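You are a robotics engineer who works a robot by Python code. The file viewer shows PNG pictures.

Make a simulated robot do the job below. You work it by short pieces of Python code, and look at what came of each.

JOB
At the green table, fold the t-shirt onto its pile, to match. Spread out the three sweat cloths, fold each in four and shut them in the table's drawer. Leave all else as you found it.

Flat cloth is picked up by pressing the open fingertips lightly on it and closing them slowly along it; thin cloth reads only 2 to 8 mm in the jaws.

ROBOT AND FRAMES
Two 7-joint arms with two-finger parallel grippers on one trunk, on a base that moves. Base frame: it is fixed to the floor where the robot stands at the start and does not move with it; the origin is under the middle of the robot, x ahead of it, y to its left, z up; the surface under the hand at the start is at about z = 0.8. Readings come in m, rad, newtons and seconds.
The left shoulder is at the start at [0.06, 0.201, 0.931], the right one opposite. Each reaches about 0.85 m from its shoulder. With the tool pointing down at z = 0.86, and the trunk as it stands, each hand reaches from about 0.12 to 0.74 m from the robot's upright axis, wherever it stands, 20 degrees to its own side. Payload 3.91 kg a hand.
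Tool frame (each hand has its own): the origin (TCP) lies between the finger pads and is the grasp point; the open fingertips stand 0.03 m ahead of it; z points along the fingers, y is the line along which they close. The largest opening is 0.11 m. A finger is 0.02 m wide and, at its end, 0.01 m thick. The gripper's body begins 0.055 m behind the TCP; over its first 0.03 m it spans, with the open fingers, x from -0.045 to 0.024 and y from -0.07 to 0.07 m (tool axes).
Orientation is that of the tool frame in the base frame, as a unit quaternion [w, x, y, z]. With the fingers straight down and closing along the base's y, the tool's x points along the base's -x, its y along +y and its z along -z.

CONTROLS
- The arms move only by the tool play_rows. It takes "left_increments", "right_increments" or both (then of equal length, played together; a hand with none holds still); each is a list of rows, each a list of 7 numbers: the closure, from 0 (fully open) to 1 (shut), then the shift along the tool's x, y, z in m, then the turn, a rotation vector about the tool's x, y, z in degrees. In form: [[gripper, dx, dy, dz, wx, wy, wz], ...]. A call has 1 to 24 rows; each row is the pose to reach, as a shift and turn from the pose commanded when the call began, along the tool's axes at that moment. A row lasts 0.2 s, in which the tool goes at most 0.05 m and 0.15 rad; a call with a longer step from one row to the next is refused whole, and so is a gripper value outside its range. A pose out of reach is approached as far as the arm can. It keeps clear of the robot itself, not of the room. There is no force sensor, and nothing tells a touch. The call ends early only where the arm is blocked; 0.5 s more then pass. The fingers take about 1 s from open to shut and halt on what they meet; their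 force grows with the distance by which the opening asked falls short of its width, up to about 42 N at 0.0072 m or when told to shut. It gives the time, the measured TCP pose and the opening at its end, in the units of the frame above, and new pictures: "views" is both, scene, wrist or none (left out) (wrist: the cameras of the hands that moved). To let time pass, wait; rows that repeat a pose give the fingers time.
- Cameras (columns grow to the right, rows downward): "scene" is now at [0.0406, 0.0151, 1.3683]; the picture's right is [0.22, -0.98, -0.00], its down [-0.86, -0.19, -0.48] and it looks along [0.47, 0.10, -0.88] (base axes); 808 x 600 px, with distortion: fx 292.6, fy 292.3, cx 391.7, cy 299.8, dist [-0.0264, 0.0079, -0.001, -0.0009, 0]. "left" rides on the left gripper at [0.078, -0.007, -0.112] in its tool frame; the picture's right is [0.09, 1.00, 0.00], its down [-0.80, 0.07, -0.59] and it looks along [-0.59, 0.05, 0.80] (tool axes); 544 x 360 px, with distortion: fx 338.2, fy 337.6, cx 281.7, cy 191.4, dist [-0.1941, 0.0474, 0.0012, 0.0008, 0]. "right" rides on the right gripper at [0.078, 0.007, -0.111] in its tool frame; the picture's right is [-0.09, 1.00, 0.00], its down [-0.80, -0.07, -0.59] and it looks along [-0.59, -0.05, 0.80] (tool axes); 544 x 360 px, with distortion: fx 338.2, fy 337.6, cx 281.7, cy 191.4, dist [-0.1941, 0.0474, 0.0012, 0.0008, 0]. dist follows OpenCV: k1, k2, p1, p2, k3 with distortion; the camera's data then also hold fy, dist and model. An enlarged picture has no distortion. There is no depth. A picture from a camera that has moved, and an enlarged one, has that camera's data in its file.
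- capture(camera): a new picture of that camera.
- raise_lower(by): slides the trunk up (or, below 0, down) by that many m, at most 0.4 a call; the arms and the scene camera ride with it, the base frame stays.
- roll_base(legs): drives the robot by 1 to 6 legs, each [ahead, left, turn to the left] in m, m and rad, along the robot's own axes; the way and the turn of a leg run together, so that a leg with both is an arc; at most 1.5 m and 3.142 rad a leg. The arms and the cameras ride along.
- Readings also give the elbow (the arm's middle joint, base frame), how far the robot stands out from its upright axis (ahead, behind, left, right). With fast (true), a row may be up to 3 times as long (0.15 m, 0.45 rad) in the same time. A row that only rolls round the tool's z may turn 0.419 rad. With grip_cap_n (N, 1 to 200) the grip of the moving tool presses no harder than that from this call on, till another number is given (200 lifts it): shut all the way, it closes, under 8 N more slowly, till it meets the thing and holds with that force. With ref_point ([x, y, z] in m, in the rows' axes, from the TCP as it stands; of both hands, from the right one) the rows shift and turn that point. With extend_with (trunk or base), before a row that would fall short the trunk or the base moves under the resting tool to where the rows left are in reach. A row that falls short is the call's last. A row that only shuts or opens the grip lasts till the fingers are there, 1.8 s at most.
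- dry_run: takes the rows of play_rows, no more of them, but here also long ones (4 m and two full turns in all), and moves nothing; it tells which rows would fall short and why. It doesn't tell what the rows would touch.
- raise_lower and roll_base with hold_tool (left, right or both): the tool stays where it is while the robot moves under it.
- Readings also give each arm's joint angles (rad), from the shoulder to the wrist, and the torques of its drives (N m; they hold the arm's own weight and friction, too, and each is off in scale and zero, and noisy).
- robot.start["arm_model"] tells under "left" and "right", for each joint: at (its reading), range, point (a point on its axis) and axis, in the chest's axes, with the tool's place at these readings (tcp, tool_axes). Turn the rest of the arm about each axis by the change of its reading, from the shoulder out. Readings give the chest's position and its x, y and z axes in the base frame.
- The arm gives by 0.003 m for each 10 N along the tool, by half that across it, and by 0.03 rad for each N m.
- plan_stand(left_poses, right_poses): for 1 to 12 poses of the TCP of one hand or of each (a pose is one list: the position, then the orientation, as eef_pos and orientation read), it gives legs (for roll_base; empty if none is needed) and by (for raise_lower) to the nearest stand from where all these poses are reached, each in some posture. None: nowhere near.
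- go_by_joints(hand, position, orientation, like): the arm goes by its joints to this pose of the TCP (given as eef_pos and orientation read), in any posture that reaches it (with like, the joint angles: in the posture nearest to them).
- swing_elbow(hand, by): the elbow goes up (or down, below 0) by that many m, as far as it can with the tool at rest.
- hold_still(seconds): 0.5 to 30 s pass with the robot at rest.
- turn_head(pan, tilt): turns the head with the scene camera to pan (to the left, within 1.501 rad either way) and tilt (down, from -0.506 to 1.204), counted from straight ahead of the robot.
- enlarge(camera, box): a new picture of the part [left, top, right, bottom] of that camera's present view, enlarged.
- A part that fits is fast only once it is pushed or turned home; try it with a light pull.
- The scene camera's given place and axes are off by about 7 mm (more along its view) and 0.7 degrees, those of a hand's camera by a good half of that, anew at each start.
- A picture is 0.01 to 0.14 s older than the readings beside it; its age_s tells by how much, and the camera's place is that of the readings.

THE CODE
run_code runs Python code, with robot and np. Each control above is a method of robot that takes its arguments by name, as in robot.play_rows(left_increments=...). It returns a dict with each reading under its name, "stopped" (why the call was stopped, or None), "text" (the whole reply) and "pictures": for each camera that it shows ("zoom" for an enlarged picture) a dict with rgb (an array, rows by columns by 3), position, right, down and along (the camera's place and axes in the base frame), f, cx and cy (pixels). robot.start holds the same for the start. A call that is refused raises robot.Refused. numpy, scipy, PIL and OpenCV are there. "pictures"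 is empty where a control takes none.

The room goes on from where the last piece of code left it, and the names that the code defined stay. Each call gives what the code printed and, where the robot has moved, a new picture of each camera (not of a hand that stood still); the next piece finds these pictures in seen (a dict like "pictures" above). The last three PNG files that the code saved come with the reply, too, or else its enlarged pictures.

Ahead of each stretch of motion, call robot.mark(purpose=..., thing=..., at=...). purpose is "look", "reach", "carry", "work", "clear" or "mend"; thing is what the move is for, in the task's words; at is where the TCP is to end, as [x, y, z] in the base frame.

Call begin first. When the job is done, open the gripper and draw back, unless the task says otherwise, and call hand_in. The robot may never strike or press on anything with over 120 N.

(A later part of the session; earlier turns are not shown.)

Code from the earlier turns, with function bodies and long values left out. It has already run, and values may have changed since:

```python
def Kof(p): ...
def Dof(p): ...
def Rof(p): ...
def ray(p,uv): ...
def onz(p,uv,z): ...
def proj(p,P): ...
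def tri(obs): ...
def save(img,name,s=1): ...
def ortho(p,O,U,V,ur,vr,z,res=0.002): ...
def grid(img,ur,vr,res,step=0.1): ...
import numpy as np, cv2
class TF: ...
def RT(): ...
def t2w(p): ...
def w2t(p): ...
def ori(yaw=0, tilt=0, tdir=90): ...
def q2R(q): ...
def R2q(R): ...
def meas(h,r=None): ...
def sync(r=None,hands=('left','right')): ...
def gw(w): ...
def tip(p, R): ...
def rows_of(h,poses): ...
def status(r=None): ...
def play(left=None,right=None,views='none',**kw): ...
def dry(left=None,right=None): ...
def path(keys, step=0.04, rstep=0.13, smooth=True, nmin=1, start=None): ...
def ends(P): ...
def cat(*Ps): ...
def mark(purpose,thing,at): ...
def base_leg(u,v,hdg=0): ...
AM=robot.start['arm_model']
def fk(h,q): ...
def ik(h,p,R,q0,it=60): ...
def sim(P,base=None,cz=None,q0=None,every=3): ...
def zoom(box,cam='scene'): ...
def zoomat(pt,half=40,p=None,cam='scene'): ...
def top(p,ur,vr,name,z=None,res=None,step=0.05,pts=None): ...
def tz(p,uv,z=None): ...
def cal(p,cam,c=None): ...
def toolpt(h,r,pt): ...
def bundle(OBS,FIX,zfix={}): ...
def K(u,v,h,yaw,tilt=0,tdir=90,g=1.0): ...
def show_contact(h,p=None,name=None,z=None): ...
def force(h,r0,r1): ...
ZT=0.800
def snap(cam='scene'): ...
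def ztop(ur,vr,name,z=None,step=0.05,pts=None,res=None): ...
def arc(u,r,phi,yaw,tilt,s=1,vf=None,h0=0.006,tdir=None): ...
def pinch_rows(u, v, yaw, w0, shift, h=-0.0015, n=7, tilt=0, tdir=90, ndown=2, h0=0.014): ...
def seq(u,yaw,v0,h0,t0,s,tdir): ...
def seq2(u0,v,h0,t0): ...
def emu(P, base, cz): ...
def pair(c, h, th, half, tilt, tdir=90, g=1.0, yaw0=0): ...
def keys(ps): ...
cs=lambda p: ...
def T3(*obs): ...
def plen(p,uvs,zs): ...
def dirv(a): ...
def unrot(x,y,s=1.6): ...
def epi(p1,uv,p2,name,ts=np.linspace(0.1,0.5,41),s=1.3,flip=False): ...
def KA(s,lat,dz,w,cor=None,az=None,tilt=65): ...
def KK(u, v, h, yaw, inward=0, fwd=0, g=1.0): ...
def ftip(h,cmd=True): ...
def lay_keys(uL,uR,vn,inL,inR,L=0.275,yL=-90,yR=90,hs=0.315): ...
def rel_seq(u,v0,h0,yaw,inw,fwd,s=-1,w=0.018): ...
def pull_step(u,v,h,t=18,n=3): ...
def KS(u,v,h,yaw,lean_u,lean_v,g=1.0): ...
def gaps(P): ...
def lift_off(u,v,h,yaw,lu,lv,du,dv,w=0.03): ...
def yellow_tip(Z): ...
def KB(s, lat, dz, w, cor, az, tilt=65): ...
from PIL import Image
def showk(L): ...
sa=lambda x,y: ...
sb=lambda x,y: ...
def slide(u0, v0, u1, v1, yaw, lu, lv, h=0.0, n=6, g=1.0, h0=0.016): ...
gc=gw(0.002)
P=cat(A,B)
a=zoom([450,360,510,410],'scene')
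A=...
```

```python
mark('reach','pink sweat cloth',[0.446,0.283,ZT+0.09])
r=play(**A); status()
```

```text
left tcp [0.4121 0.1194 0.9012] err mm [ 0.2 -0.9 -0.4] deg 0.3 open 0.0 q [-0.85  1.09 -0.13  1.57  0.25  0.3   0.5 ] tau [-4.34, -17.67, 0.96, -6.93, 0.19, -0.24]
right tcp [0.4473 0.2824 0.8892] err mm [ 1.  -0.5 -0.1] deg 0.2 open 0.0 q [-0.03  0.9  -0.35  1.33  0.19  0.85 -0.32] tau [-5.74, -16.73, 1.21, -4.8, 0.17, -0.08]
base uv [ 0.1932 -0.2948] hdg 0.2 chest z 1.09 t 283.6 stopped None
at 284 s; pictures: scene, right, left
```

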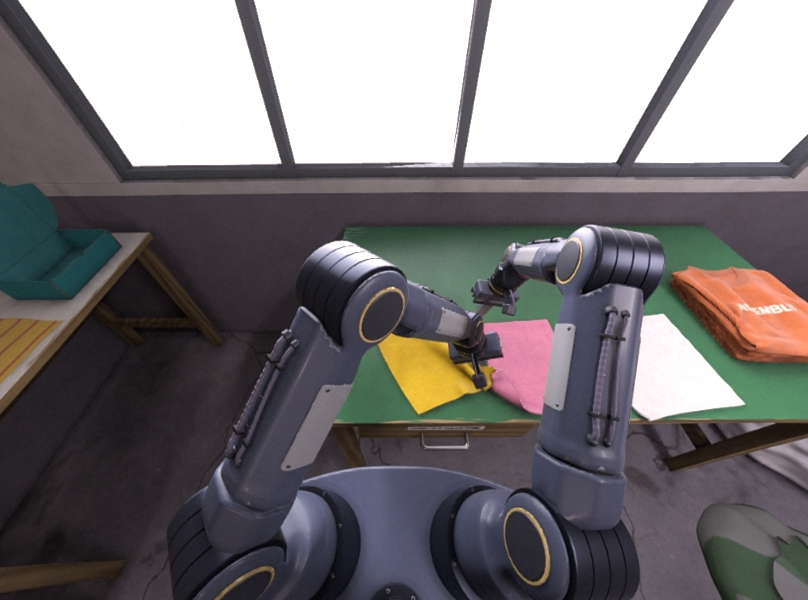

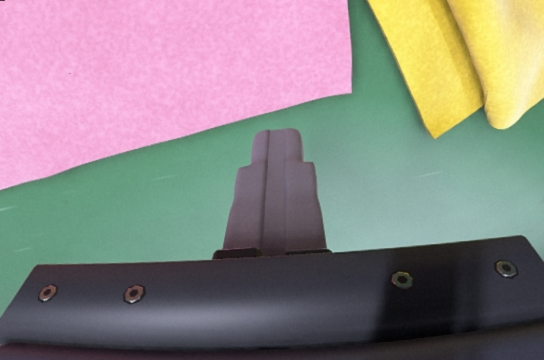

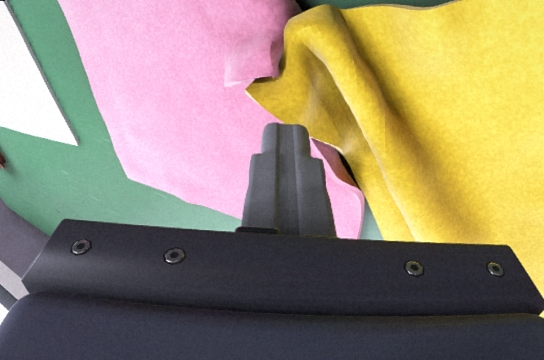

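```python
ztop((0.05,0.80),(-0.05,0.45),'a.png')
b=zoom([190,0,390,180],'left'); Image.fromarray(b['rgb']).resize((1088,int(b['rgb'].shape[0]*2)),Image.BICUBIC).save('b.png')
pl=cal(snap('left'),'left'); pr=cal(snap('right'),'right')
for uv in [(128,178),(360,190),(246,88),(226,84),(275,78)]: print('L',uv,tz(pl,uv),tz(pl,uv,ZT+0.02))
for uv in [(352,92),(436,138),(497,128)]: print('R',uv,tz(pr,uv))
```

```text
L (128, 178) [0.6796 0.3127 0.803 ] [0.6513 0.2865 0.82  ]
L (360, 190) [0.3955 0.205  0.803 ] [0.3933 0.1887 0.82  ]
L (246, 88) [0.4902 0.1445 0.803 ] [0.4793 0.1337 0.82  ]
L (226, 84) [0.5075 0.1451 0.803 ] [0.495  0.1343 0.82  ]
L (275, 78) [0.4668 0.1314 0.803 ] [0.458  0.1218 0.82  ]
R (352, 92) [0.3826 0.289  0.803 ]
R (436, 138) [0.3123 0.3354 0.803 ]
R (497, 128) [0.2524 0.3361 0.803 ]
at 284 s; pictures: a.png, b.png
```

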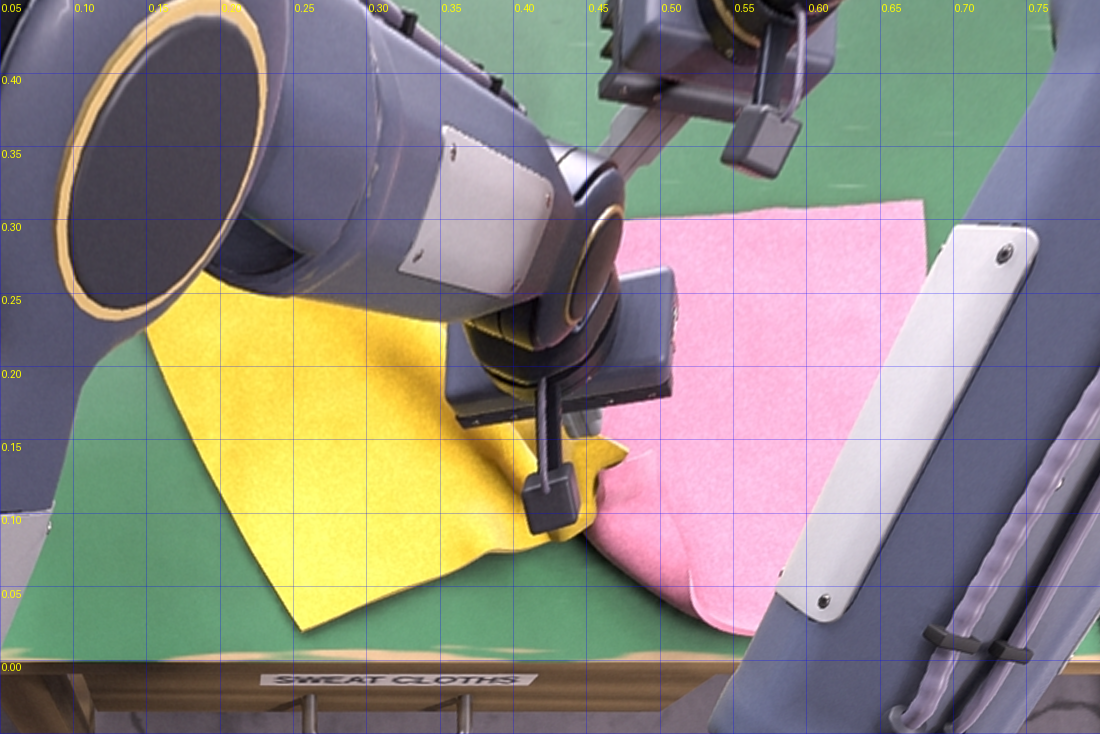

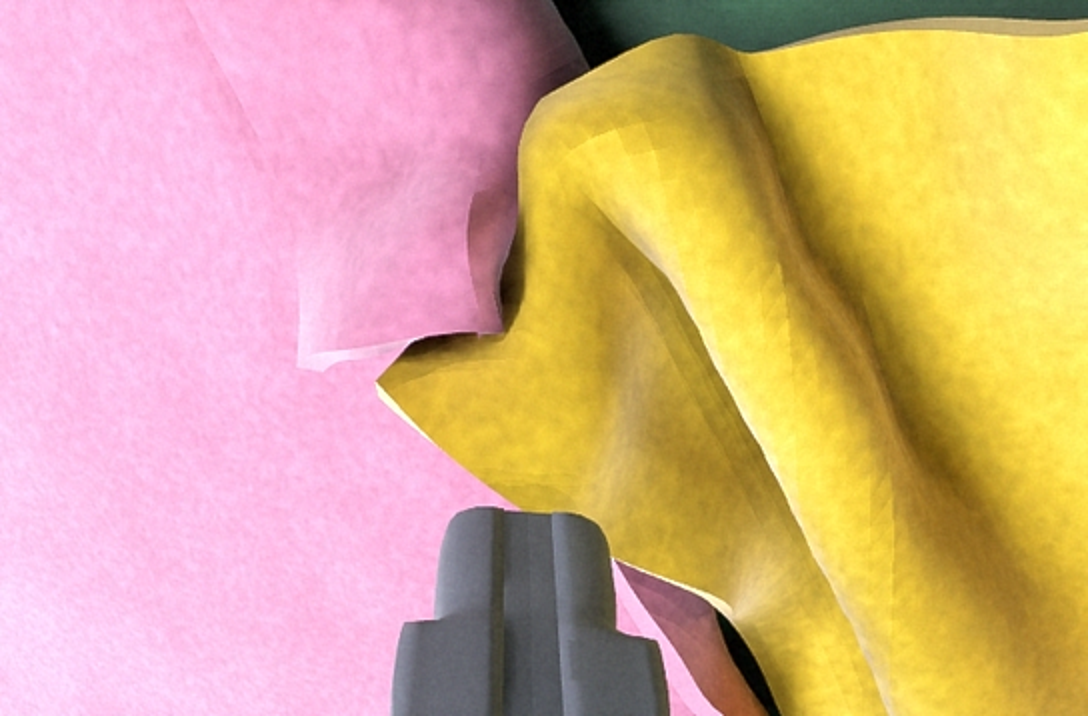

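```python
A=path({'left':[KK(0.385,0.15,0.075,0,28,12,gc),KK(0.385,0.235,0.055,0,28,14,gc),KK(0.405,0.268,0.022,0,26,14,gc)],
        'right':[KK(0.53,0.275,0.07,0,-14,0,gc),KK(0.55,0.20,0.06,0,-16,-4,gc),KK(0.524,0.160,0.024,0,-16,-6,gc)]},step=0.035)
L=slide(0.405,0.268,0.440,0.328,0,26,14,0.0045,8,gc)
pts=[(0.522,0.157,0.014),(0.520,0.155,0.009),(0.513,0.143,0.009),(0.506,0.131,0.009),(0.498,0.119,0.009),(0.490,0.108,0.009),(0.481,0.098,0.009),(0.472,0.089,0.008),(0.463,0.082,0.007),(0.457,0.078,0.0045)]
R_=[KK(u,v,h,0,-16,-6,gc) for u,v,h in pts]
P=cat(A,{'left':L,'right':R_}); d=dry(**P); sim(P,every=4); print(gaps(P))
```

```text
every row is in reach
left 0 [0.395 0.123 0.902] [-0.8   1.07 -0.1   1.61  0.24  0.27  0.46] elbow [ 0.14 -0.03  1.32] 
left 4 [0.371 0.221 0.884] [-0.59  1.18 -0.05  1.37  0.18  0.35  0.31] elbow [0.11 0.02 1.27] 
left 8 [0.392 0.261 0.831] [-0.58  1.39 -0.09  1.09  0.17  0.42  0.33] elbow [0.14 0.04 1.21] 
left 12 [0.409 0.291 0.831] [-0.57  1.49 -0.11  0.86  0.17  0.55  0.35] elbow [0.15 0.05 1.18] 
left 16 [0.427 0.321 0.831] [-0.56  1.62 -0.13  0.56  0.16  0.72  0.38] elbow [0.17 0.05 1.14] 
right 0 [0.48  0.282 0.894] [ 0.04  0.9  -0.35  1.26  0.19  0.93 -0.37] elbow [0.48 0.03 1.28] 
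right 4 [0.558 0.209 0.891] [ 0.22  0.81 -0.35  1.35  0.19  1.04 -0.54] elbow [0.52 0.   1.29] 
right 8 [0.528 0.158 0.838] [ 0.22  0.83 -0.35  1.57  0.2   0.84 -0.56] elbow [0.52 0.01 1.29] 
right 12 [0.498 0.111 0.838] [ 0.18  0.75 -0.35  1.8   0.2   0.7  -0.57] elbow [ 0.52 -0.01  1.31] 
right 16 [0.465 0.081 0.833] [ 0.14  0.72 -0.33  1.95  0.21  0.58 -0.54] elbow [ 0.51 -0.01  1.32] 
[0.169 0.184 0.185 0.166 0.166 0.169 0.161 0.161 0.161 0.168 0.178 0.189 0.202 0.214 0.228 0.24  0.251]
at 284 s; pictures: scene
```

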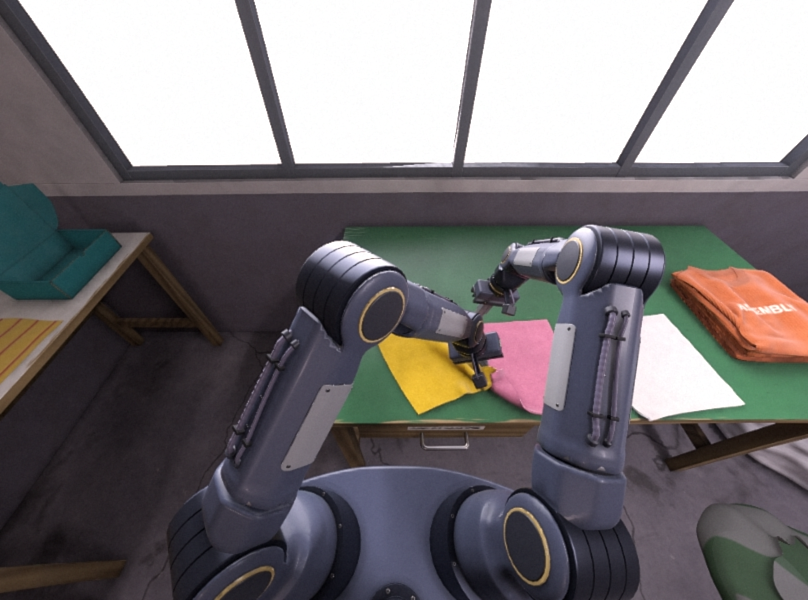

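```python
L=slide(0.405,0.268,0.440,0.328,0,26,14,0.006,8,gc)
P=cat(A,{'left':L,'right':R_})
mark('work','pink sweat cloth: spread out',[0.465,0.081,ZT+0.033])
r=play(**P); status()
ztop((0.05,0.80),(-0.05,0.45),'a.png')
```

```text
left tcp [0.4271 0.3209 0.8349] err mm [ 0.2 -0.6  2.7] deg 0.4 open 0.0 q [-0.56  1.59 -0.12  0.6   0.15  0.71  0.37] tau [-5.4, -19.72, -0.04, -7.03, 0.02, -0.48]
right tcp [0.467 0.081 0.834] err mm [1.7 0.  0.8] deg 0.5 open 0.0 q [ 0.13  0.72 -0.34  1.96  0.22  0.57 -0.56] tau [-3.85, -9.66, 1.49, 0.36, 0.06, 0.56]
base uv [ 0.1932 -0.2948] hdg 0.2 chest z 1.0908 t 287.5 stopped None
at 287 s; pictures: scene, right, left, a.png
```

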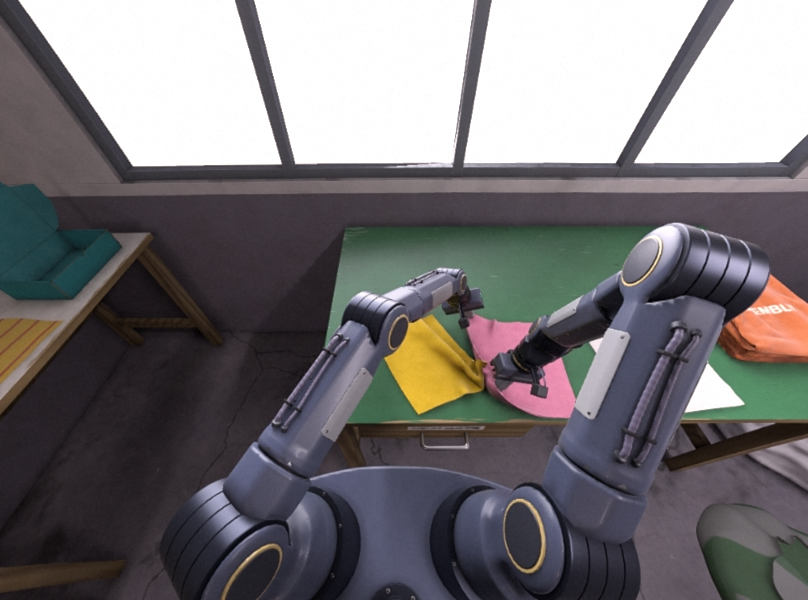

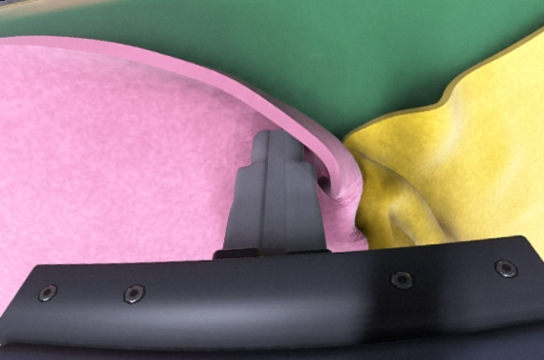

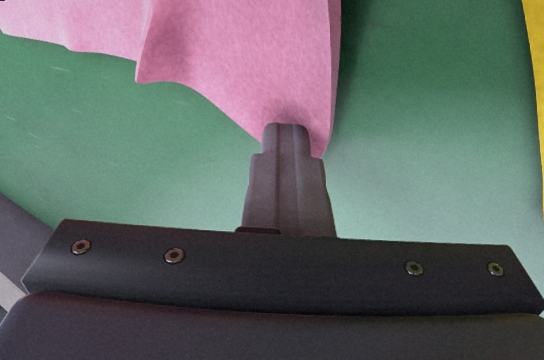

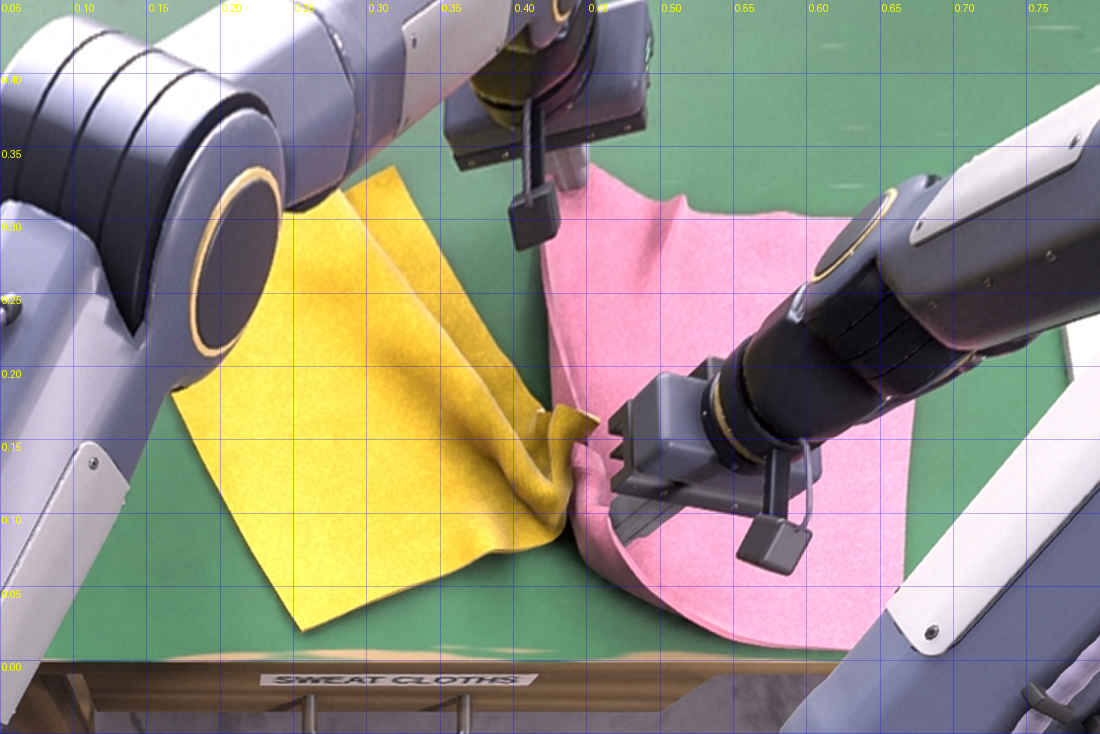

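```python
a=zoom([458,348,514,400],'scene'); Image.fromarray(a['rgb']).resize((1010,754),Image.BICUBIC).save('a.png')
b=zoom([270,100,450,260],'right'); Image.fromarray(b['rgb']).resize((1088,int(b['rgb'].shape[0]*2)),Image.BICUBIC).save('b.png')
```

```text
at 287 s; pictures: a.png, b.png
```

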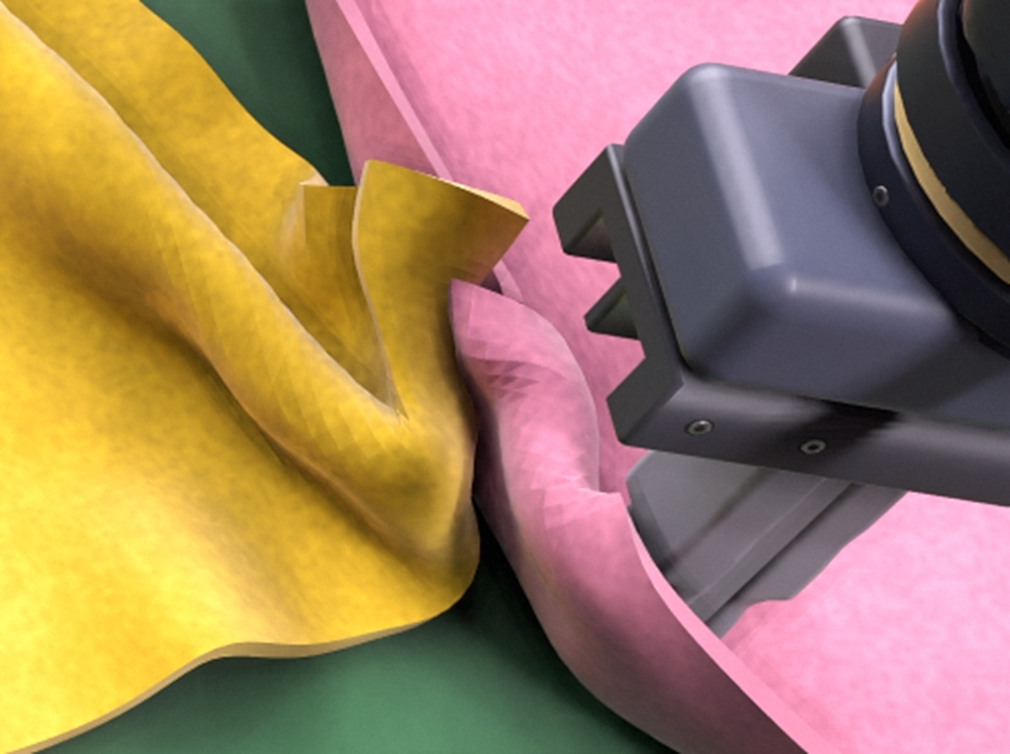

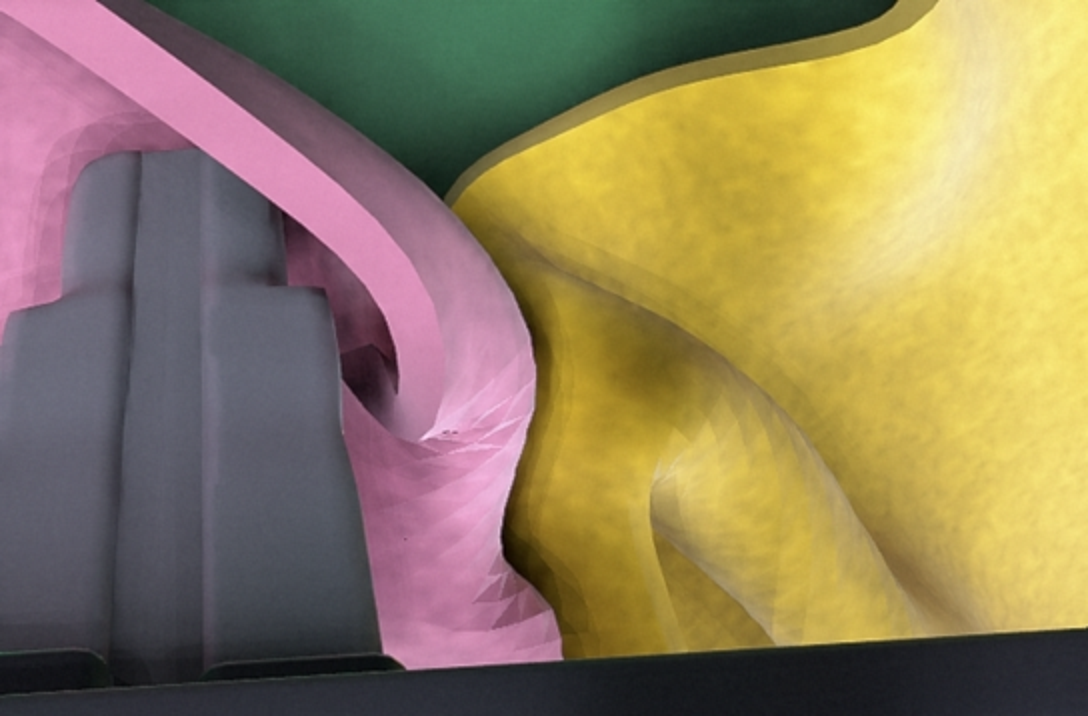

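```python
print(np.round(AM['left']['range'],2).tolist()); print(np.round(AM['right']['range'],2).tolist())
def flipkeys():
    L=[KK(0.135,0.29,0.08,104,4,10),KK(0.17,0.33,0.22,68,14,16),KK(0.30,0.36,0.315,30,24,24),KK(0.455,0.34,0.325,-4,32,24)]
    R=[KK(0.36,0.31,0.09,104,-4,6),KK(0.41,0.22,0.24,68,-8,6),KK(0.43,0.13,0.31,30,-12,8),KK(0.43,0.075,0.315,-4,-16,10)]
    return L,R
st={'left':KK(0.14,0.285,0.0,110,0,4),'right':KK(0.312,0.32,0.0,112,0,4)}
L,R=flipkeys()
F1=path({'left':L,'right':R},step=0.035,start=st)
F2=path({'left':[KK(0.30,0.338,0.19,-2,14,16),KK(0.11,0.335,0.016,0,2,6)],'right':[KK(0.29,0.072,0.185,-2,-22,8),KK(0.115,0.07,0.016,0,-30,6)]},step=0.028,start=ends(F1))
H=path({'left':[KK(0.25,0.30,0.08,50,10,10),st['left']],'right':[KK(0.44,0.18,0.10,50,-10,0),st['right']]})
for b in [(0.193,-0.295,0),(0.29,-0.29,0)]:
    print('base',b); sim(cat(H,F1,F2),base=b,every=7)
```

```text
[[-2.25, 2.25], [-1.47, 2.06], [-2.57, 2.57], [0.03, 2.65], [-2.86, 2.86], [-2.01, 2.01], [-3.0, 3.0]]
[[-2.25, 2.25], [-1.47, 2.06], [-2.57, 2.57], [0.03, 2.65], [-2.86, 2.86], [-2.01, 2.01], [-3.0, 3.0]]
base (0.193, -0.295, 0)
left 0 [0.397 0.317 0.851] [-0.57  1.49 -0.16  0.76  0.16  0.67  0.49] elbow [0.15 0.05 1.18] 
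left 7 [0.234 0.294 0.909] [-0.64  1.17 -0.48  1.19  0.29  0.78  1.16] elbow [0.12 0.01 1.28] 
left 14 [0.146 0.283 0.848] [-0.64  1.28 -0.71  1.26  0.47  0.8   1.81] elbow [0.14 0.02 1.25] 
left 21 [0.143 0.302 0.988] [-0.66  0.95 -0.66  1.32  0.38  0.82  1.46] elbow [ 0.08 -0.02  1.33] 
left 28 [0.255 0.347 1.131] [-0.63  0.93 -0.42  0.9   0.27  1.    0.85] elbow [ 0.07 -0.02  1.34] 
left 35 [0.418 0.33  1.13 ] [-0.71  1.2  -0.25  0.52  0.2   1.04  0.36] elbow [0.14 0.   1.28] 
left 42 [0.272 0.33  0.999] [-0.62  1.11 -0.36  0.96  0.12  0.92  0.31] elbow [0.1  0.01 1.29] 
left 49 [0.129 0.332 0.865] [-0.39  1.21 -0.4   1.08  0.09  0.83  0.17] elbow [0.07 0.05 1.25] 
left 50 [0.109 0.332 0.846] [-0.36  1.24 -0.41  1.07  0.08  0.83  0.15] elbow [0.06 0.06 1.23] 
right 0 [0.465 0.094 0.856] [ 0.09  0.68 -0.34  1.92  0.16  0.63 -0.59] elbow [ 0.5  -0.03  1.33] 
right 7 [0.442 0.19  0.929] [ 0.01  0.64 -0.19  1.67 -0.1   0.82 -1.04] elbow [ 0.49 -0.04  1.35] 
right 14 [0.334 0.301 0.853] [-0.11  1.08 -0.06  1.23 -0.38  0.84 -1.49] elbow [0.42 0.06 1.25] 
right 21 [0.395 0.265 1.009] [-0.08  0.66 -0.06  1.4  -0.25  1.   -1.34] elbow [ 0.47 -0.03  1.35] 
right 28 [0.434 0.143 1.133] [-0.18  0.16 -0.18  1.67 -0.13  1.19 -0.66] elbow [ 0.5  -0.18  1.41] 
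right 35 [0.418 0.07  1.125] [-0.2  -0.07 -0.19  1.95 -0.07  1.1   0.05] elbow [ 0.51 -0.26  1.41] 
right 42 [0.282 0.068 0.994] [-0.28  0.3  -0.08  2.2   0.1   0.51  0.11] elbow [ 0.48 -0.14  1.4 ] 
right 49 [0.149 0.067 0.861] [-0.26  0.91  0.15  2.1   0.24 -0.01  0.07] elbow [0.4  0.02 1.31] 
right 50 [0.13  0.067 0.842] [-0.26  1.    0.17  2.06  0.24 -0.05  0.07] elbow [0.39 0.04 1.29] 
base (0.29, -0.29, 0)
left 0 [0.397 0.317 0.851] [-0.42  1.29 -0.11  1.1   0.17  0.52  0.29] elbow [0.18 0.06 1.23] 
left 7 [0.234 0.294 0.909] [-0.52  1.03 -0.5   1.37  0.31  0.7   0.95] elbow [0.16 0.02 1.3 ] 
left 14 [0.146 0.283 0.848] [-0.5   1.18 -0.74  1.38  0.5   0.73  1.58] elbow [0.19 0.04 1.27] 
left 21 [0.143 0.302 0.988] [-0.52  0.84 -0.69  1.41  0.41  0.81  1.24] elbow [ 0.13 -0.01  1.35] 
left 28 [0.255 0.347 1.131] [-0.53  0.77 -0.44  1.09  0.31  0.97  0.66] elbow [ 0.12 -0.03  1.36] 
left 35 [0.418 0.33  1.13 ] [-0.63  0.94 -0.23  0.94  0.23  0.89  0.18] elbow [ 0.17 -0.01  1.33] 
left 42 [0.272 0.33  0.999] [-0.5   0.95 -0.36  1.19  0.14  0.84  0.13] elbow [0.15 0.01 1.32] 
left 49 [0.129 0.332 0.865] [-0.25  1.11 -0.41  1.18  0.1   0.78 -0.02] elbow [0.11 0.06 1.26] 
left 50 [0.109 0.332 0.846] [-0.21  1.14 -0.42  1.16  0.09  0.79 -0.04] elbow [0.1  0.07 1.25] 
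right 0 [0.465 0.094 0.856] [-0.14  0.73 -0.31  2.02  0.22  0.52 -0.39] elbow [ 0.55 -0.01  1.34] 
right 7 [0.442 0.19  0.929] [-0.22  0.69 -0.2   1.72 -0.09  0.76 -0.83] elbow [ 0.54 -0.02  1.35] 
right 14 [0.334 0.301 0.853] [-0.28  1.18 -0.06  1.15 -0.37  0.88 -1.34] elbow [0.45 0.07 1.24] 
right 21 [0.395 0.265 1.009] [-0.28  0.73 -0.08  1.4  -0.25  0.98 -1.14] elbow [ 0.52 -0.02  1.35] 
right 28 [0.434 0.143 1.133] [-0.45  0.22 -0.21  1.72 -0.15  1.13 -0.39] elbow [ 0.57 -0.17  1.41] 
right 35 [0.418 0.07  1.125] [-0.54  0.   -0.22  2.   -0.12  1.01  0.39] elbow [ 0.61 -0.23  1.41] 
right 42 [0.282 0.068 0.994] [-0.59  0.46 -0.09  2.13  0.07  0.43  0.43] elbow [ 0.52 -0.11  1.4 ] 
right 49 [0.149 0.067 0.861] [-0.57  1.04  0.09  1.92  0.15  0.02  0.42] elbow [0.4  0.01 1.31] 
right 50 [0.13  0.067 0.842] [-0.57  1.12  0.1   1.86  0.15 -0.01  0.42] elbow [0.39 0.02 1.29]
at 287 s; pictures: none, as the robot has not moved
```

```python
g0=gw(0.036)
A={'left':[KK(0.432,0.326,0.006,0,26,14,gc),KK(0.422,0.326,0.006,0,26,14,gc),KK(0.412,0.327,0.007,0,26,14,gc)],
   'right':[KK(0.460,0.083,0.007,0,-16,-6,gc),KK(0.467,0.089,0.013,0,-16,-6,gc),KK(0.476,0.096,0.03,0,-16,-6,gc)]}
B=path({'left':[KK(0.40,0.322,0.03,4,24,13,gc),KK(0.30,0.31,0.075,40,16,9,gw(0.02)),KK(0.14,0.275,0.065,108,7,-1,g0)],
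        'right':[KK(0.482,0.11,0.065,4,-16,-5,gc),KK(0.45,0.19,0.09,40,-13,-3,gw(0.02)),KK(0.322,0.305,0.065,112,-7,-2,g0)]},step=0.04,start=ends(A))
P=cat(A,B); d=dry(**P); print(len(P['left']),gaps(P))
if 'every row is in reach' in d['text']:
    mark('reach','yellow sweat cloth',[0.322,0.305,ZT+0.095])
    r=play(**P); status()
    ztop((0.05,0.80),(-0.05,0.45),'a.png')
```

```text
every row is in reach
19 [0.245 0.241 0.241 0.23  0.219 0.21  0.202 0.197 0.193 0.191 0.19  0.189 0.188 0.188 0.187 0.187 0.186 0.185 0.184]
left tcp [0.1356 0.2758 0.8941] err mm [-0.8  0.3 -0.7] deg 0.2 open 0.036 q [-0.58  1.15 -0.69  1.26  0.49  0.98  1.83] tau [-6.67, -17.98, -1.9, -7.36, 0.21, 0.09]
right tcp [0.3256 0.3061 0.8941] err mm [-0.1  0.  -0.7] deg 0.2 open 0.036 q [-0.06  1.04  0.05  1.13 -0.3   1.04 -1.7 ] tau [-6.69, -18.04, 2.64, -4.74, 0.06, -0.19]
base uv [ 0.1932 -0.2948] hdg 0.1 chest z 1.0895 t 291.7 stopped None
at 292 s; pictures: scene, right, left, a.png
```

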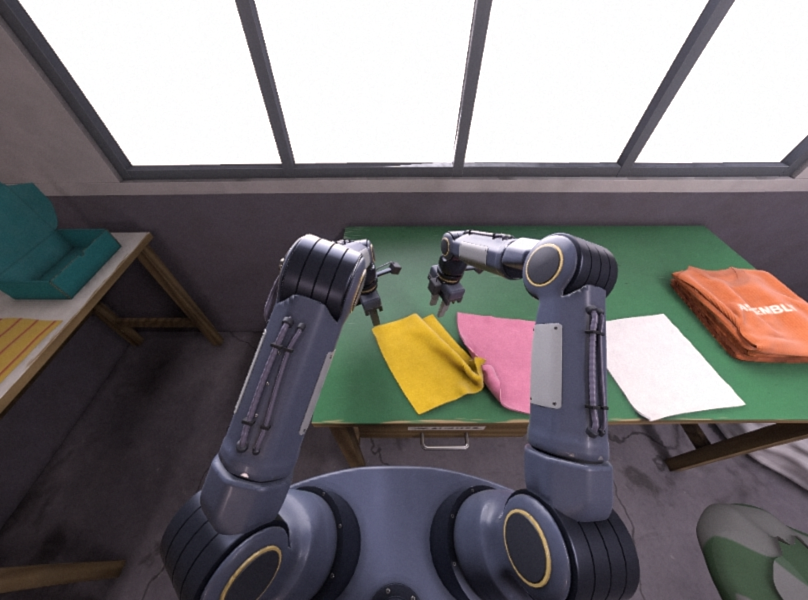

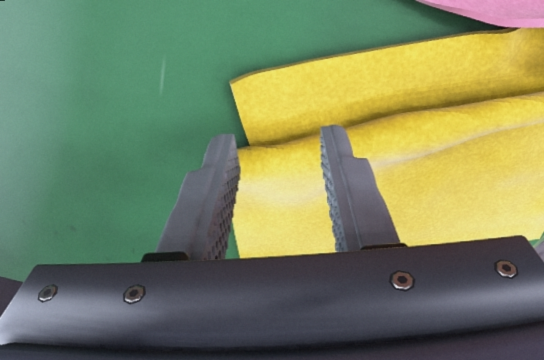

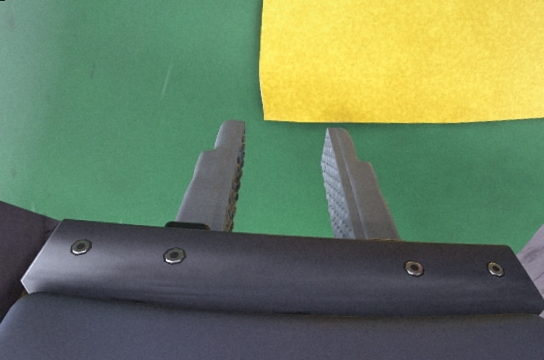

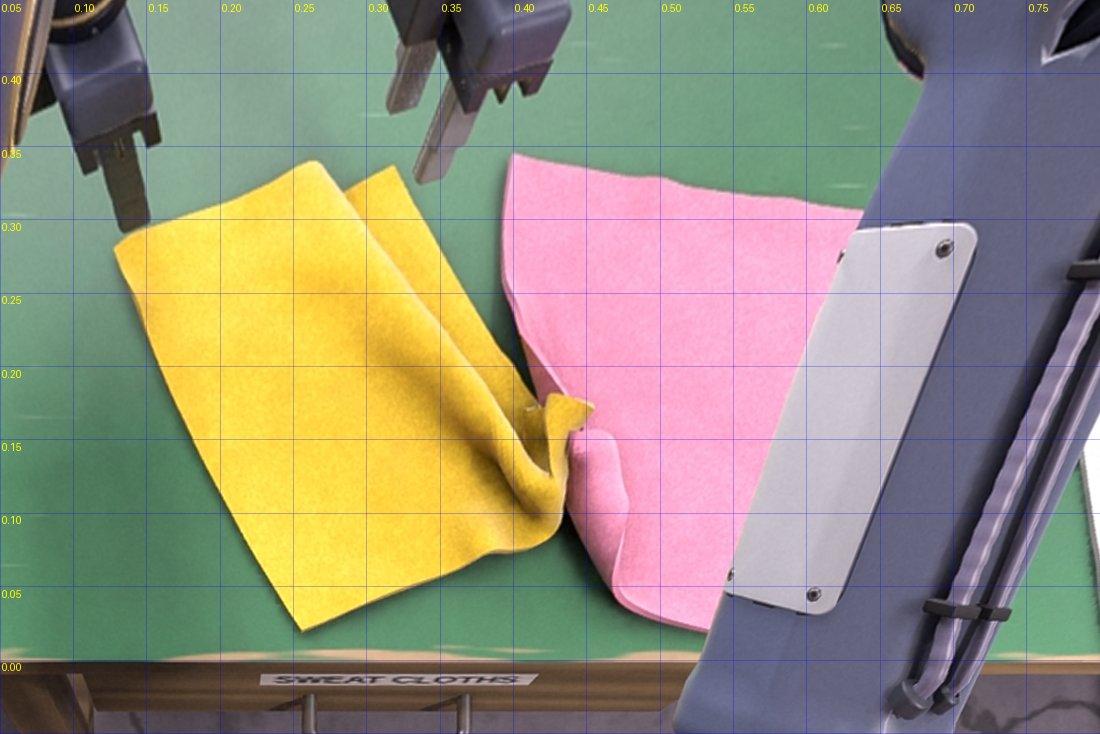

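```python
pl=cal(snap('left'),'left'); pr=cal(snap('right'),'right')
for uv in [(265,120),(259,70),(263,5),(330,121),(420,122)]: print('L',uv,tz(pl,uv))
for uv in [(229,82),(250,145),(300,63),(380,47),(340,126)]: print('R',uv,tz(pr,uv))
showk(pinch_rows(0.15,0.27,113,0.036,(0.005,-0.012),h=-0.001,n=6,tilt=4,tdir=-67))
```

```text
L (265, 120) [0.1279 0.2791 0.803 ]
L (259, 70) [0.1561 0.2944 0.803 ]
L (263, 5) [0.1917 0.3063 0.803 ]
L (330, 121) [0.1432 0.24   0.803 ]
L (420, 122) [0.1674 0.1822 0.803 ]
R (229, 82) [0.3181 0.334  0.803 ]
R (250, 145) [0.2772 0.3116 0.803 ]
R (300, 63) [0.3409 0.2982 0.803 ]
R (380, 47) [0.3639 0.2593 0.803 ]
R (340, 126) [0.3086 0.2603 0.803 ]
[0.15  0.27  0.006] [ 2. -4.] y [ 0.39 -0.92  0.07] 0.673
[ 0.15   0.27  -0.001] [ 2. -4.] y [ 0.39 -0.92  0.07] 0.673
[ 0.15   0.27  -0.001] [ 2. -4.] y [ 0.39 -0.92  0.07] 0.673
[ 0.151  0.268 -0.001] [ 2. -4.] y [ 0.39 -0.92  0.07] 0.727
[ 0.152  0.266 -0.001] [ 2. -4.] y [ 0.39 -0.92  0.07] 0.782
[ 0.152  0.264 -0.001] [ 2. -4.] y [ 0.39 -0.92  0.07] 0.836
[ 0.153  0.262 -0.001] [ 2. -4.] y [ 0.39 -0.92  0.07] 0.891
[ 0.154  0.26  -0.001] [ 2. -4.] y [ 0.39 -0.92  0.07] 0.945
[ 0.155  0.258 -0.001] [ 2. -4.] y [ 0.39 -0.92  0.07] 1.0
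[ 0.155  0.258 -0.001] [ 2. -4.] y [ 0.39 -0.92  0.07] 1.0
[ 0.155  0.258 -0.001] [ 2. -4.] y [ 0.39 -0.92  0.07] 1.0
at 292 s; pictures: none, as the robot has not moved
```

```python
A=path({'left':[K(0.1476,0.2707,0.016,116,5,-11,g0)],'right':[K(0.3144,0.3137,0.016,119,5,-114,g0)]},step=0.025)
B={'left':pinch_rows(0.1476,0.2707,116,0.036,(0.0057,-0.0117),h=-0.0005,n=6,tilt=5,tdir=-11),
   'right':pinch_rows(0.3144,0.3137,119,0.036,(0.0063,-0.0114),h=-0.0005,n=6,tilt=5,tdir=-114)}
C=path({'left':[KK(0.15,0.262,0.03,115,5,0)],'right':[KK(0.327,0.302,0.03,118,-3,-3)]},step=0.016,start=ends(B))
P=cat(A,B,C); d=dry(**P)
if 'every row is in reach' in d['text']:
    mark('reach','yellow sweat cloth',[0.32,0.302,ZT+0.03])
    r=play(**P); status()
```

```text
every row is in reach
left tcp [0.1474 0.2621 0.8596] err mm [ 0.   0.1 -0.3] deg 0.3 open 0.004 q [-0.63  1.21 -0.7   1.31  0.52  0.87  1.95] tau [-5.9, -18.11, -2.13, -6.93, 0.13, 0.11]
right tcp [0.3287 0.3035 0.86  ] err mm [ 0.1 -0.   0.1] deg 0.4 open 0.004 q [-0.08  1.11  0.    1.12 -0.35  1.02 -1.77] tau [-6.83, -18.12, 2.3, -4.95, 0.03, -0.11]
base uv [ 0.1932 -0.2948] hdg 0.1 chest z 1.0898 t 295.5 stopped None
at 296 s; pictures: scene, right, left
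```

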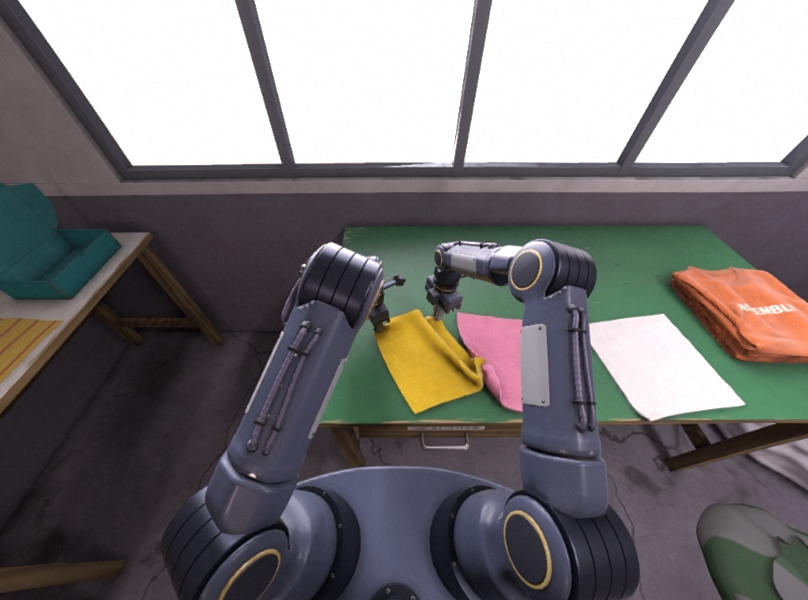

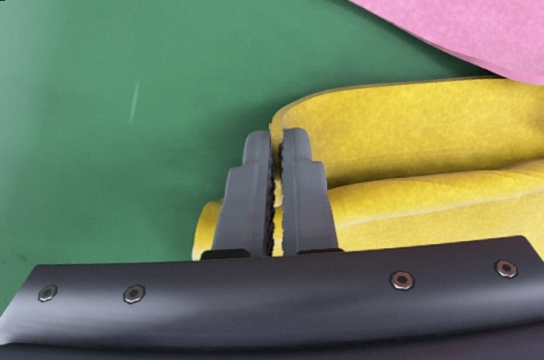

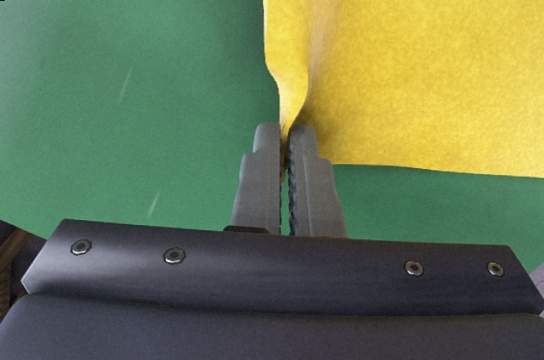

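```python
L=[KK(0.16,0.27,0.10,100,8,4),KK(0.21,0.30,0.22,66,15,13),KK(0.32,0.325,0.305,30,25,21),KK(0.455,0.322,0.33,-4,33,24)]
R=[KK(0.385,0.285,0.11,100,-5,1),KK(0.435,0.195,0.245,66,-9,5),KK(0.445,0.10,0.31,30,-13,8),KK(0.425,0.06,0.32,-4,-18,10)]
F1=path({'left':L,'right':R},step=0.03,rstep=0.11)
d=dry(**F1); print(len(F1['left']),gaps(F1))
tp=lambda k:k[0]+k[1].apply([0,0,0.03])
print(np.round([np.linalg.norm(tp(a)-tp(b)) for a,b in zip(F1['left'],F1['right'])],3))
if 'every row is in reach' in d['text']:
    mark('work','yellow sweat cloth: spread out',[0.44,0.19,ZT+0.35])
    r=play(**F1); status()
```

```text
every row is in reach
22 [0.197 0.211 0.222 0.229 0.235 0.239 0.243 0.246 0.249 0.25  0.251 0.252 0.254 0.256 0.258 0.258 0.256 0.256 0.256 0.257 0.26  0.264]
[0.197 0.211 0.222 0.229 0.235 0.239 0.243 0.246 0.249 0.25  0.251 0.252 0.254 0.256 0.258 0.258 0.256 0.256 0.256 0.257 0.26  0.264]
left tcp [0.4387 0.3118 1.1533] err mm [0.  0.1 0.3] deg 0.1 open 0.004 q [-0.74  1.14 -0.19  0.59  0.18  0.98  0.37] tau [-5.7, -20.98, 0.25, -10.14, 0.23, -0.54]
right tcp [0.437  0.0548 1.1476] err mm [ 2.7 -0.2 -0.5] deg 0.2 open 0.0038 q [-0.11 -0.15 -0.13  1.92 -0.05  1.2   0.  ] tau [-1.5, -2.86, 2.34, -5.44, 0.42, -0.08]
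base uv [ 0.1932 -0.2948] hdg 0.1 chest z 1.0897 t 301.1 stopped None
at 301 s; pictures: scene, right, left
```

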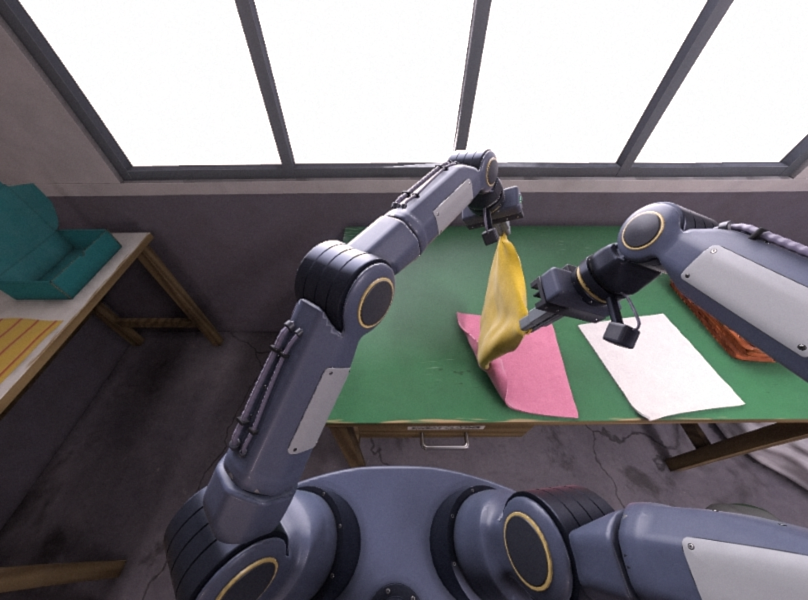

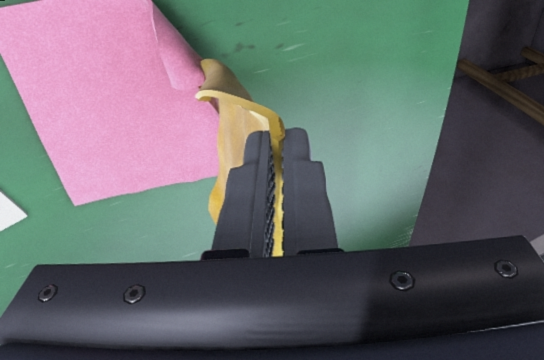

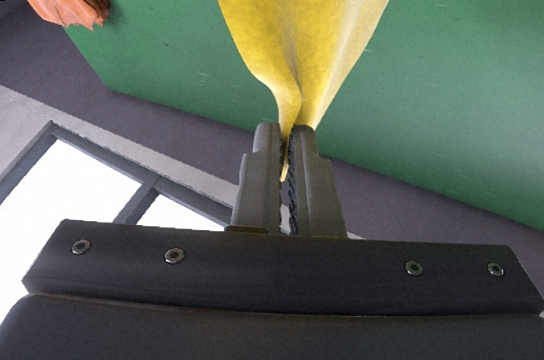

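```python
a=zoom([430,220,600,420],'scene'); Image.fromarray(a['rgb']).save('a.png')
b=zoom([120,0,330,230],'right'); Image.fromarray(b['rgb']).resize((1088,int(b['rgb'].shape[0]*2)),Image.BICUBIC).save('b.png')
a2=zoom([455,330,535,410],'scene'); Image.fromarray(a2['rgb']).save('c.png')
```

```text
at 303 s; pictures: a.png, b.png, c.png
```

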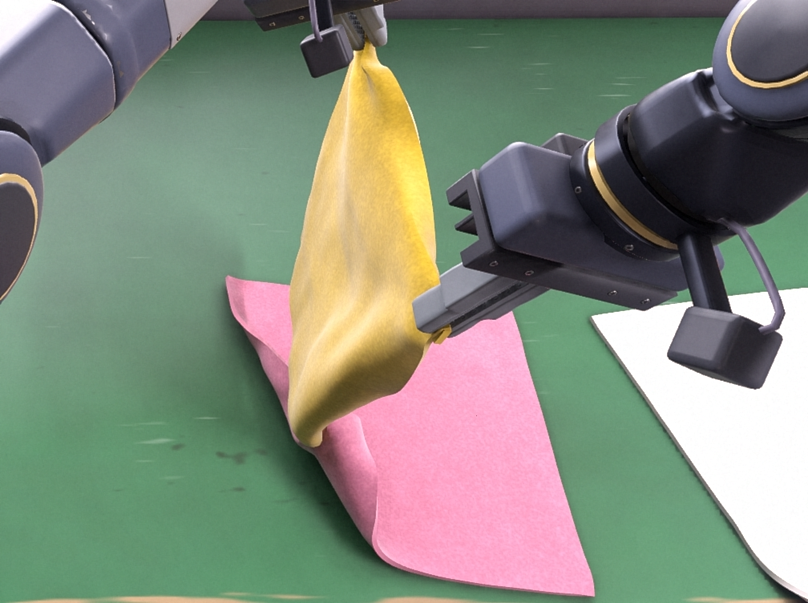

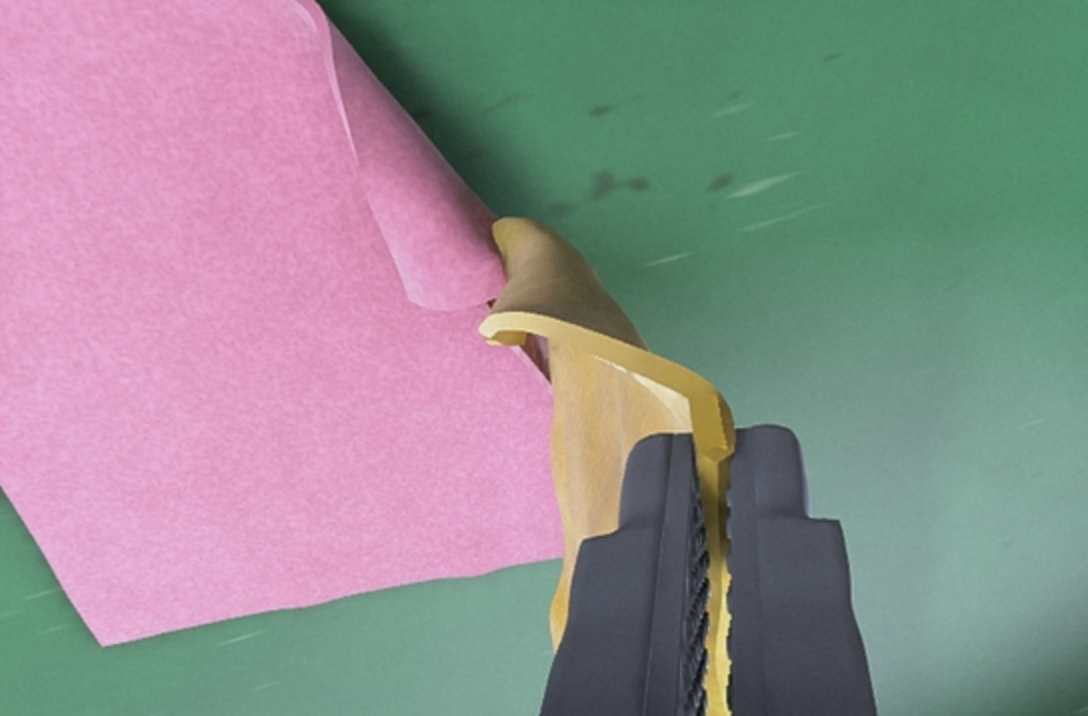

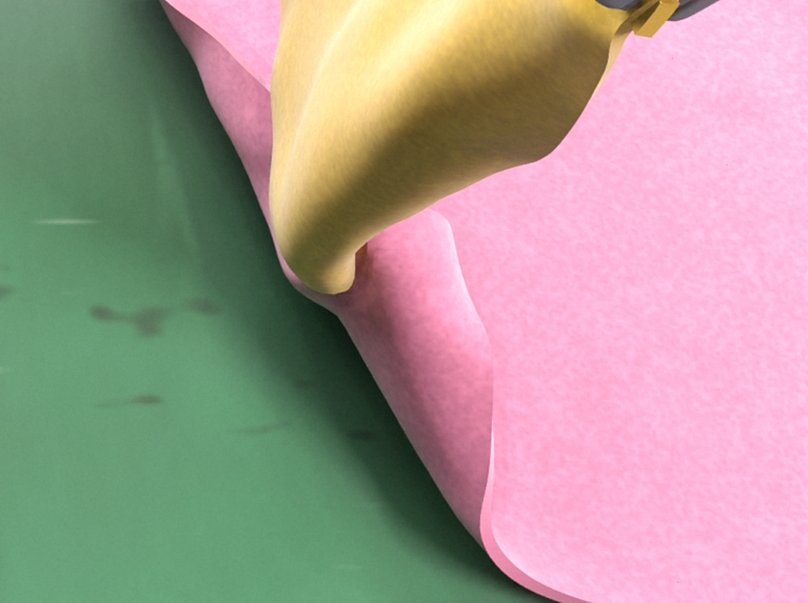

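```python
F2=path({'left':[KK(0.465,0.275,0.365,-8,34,22)],'right':[KK(0.395,0.018,0.375,-8,-20,10)]},step=0.018)
d=dry(**F2)
if 'every row is in reach' in d['text']:
    r=play(**F2); status()
    a2=zoom([450,310,550,410],'scene'); Image.fromarray(a2['rgb']).save('c.png')
    b=zoom([120,0,330,230],'right'); Image.fromarray(b['rgb']).resize((1088,int(b['rgb'].shape[0]*2)),Image.BICUBIC).save('b.png')
```

```text
every row is in reach
left tcp [0.4478 0.2652 1.1884] err mm [-0.5 -0.5  0.3] deg 0.2 open 0.004 q [-0.81  1.03 -0.18  0.71  0.16  0.99  0.37] tau [-4.46, -19.25, 0.18, -9.91, 0.2, -0.74]
right tcp [0.4081 0.0129 1.2024] err mm [ 2.8 -0.3 -0.4] deg 0.2 open 0.0038 q [-0.15 -0.28 -0.02  1.9  -0.02  1.37  0.22] tau [-0.77, -0.8, 1.81, -6.28, 0.68, -0.06]
base uv [ 0.1932 -0.2948] hdg 0.1 chest z 1.0897 t 304.4 stopped None
at 305 s; pictures: scene, right, left, c.png, b.png
```

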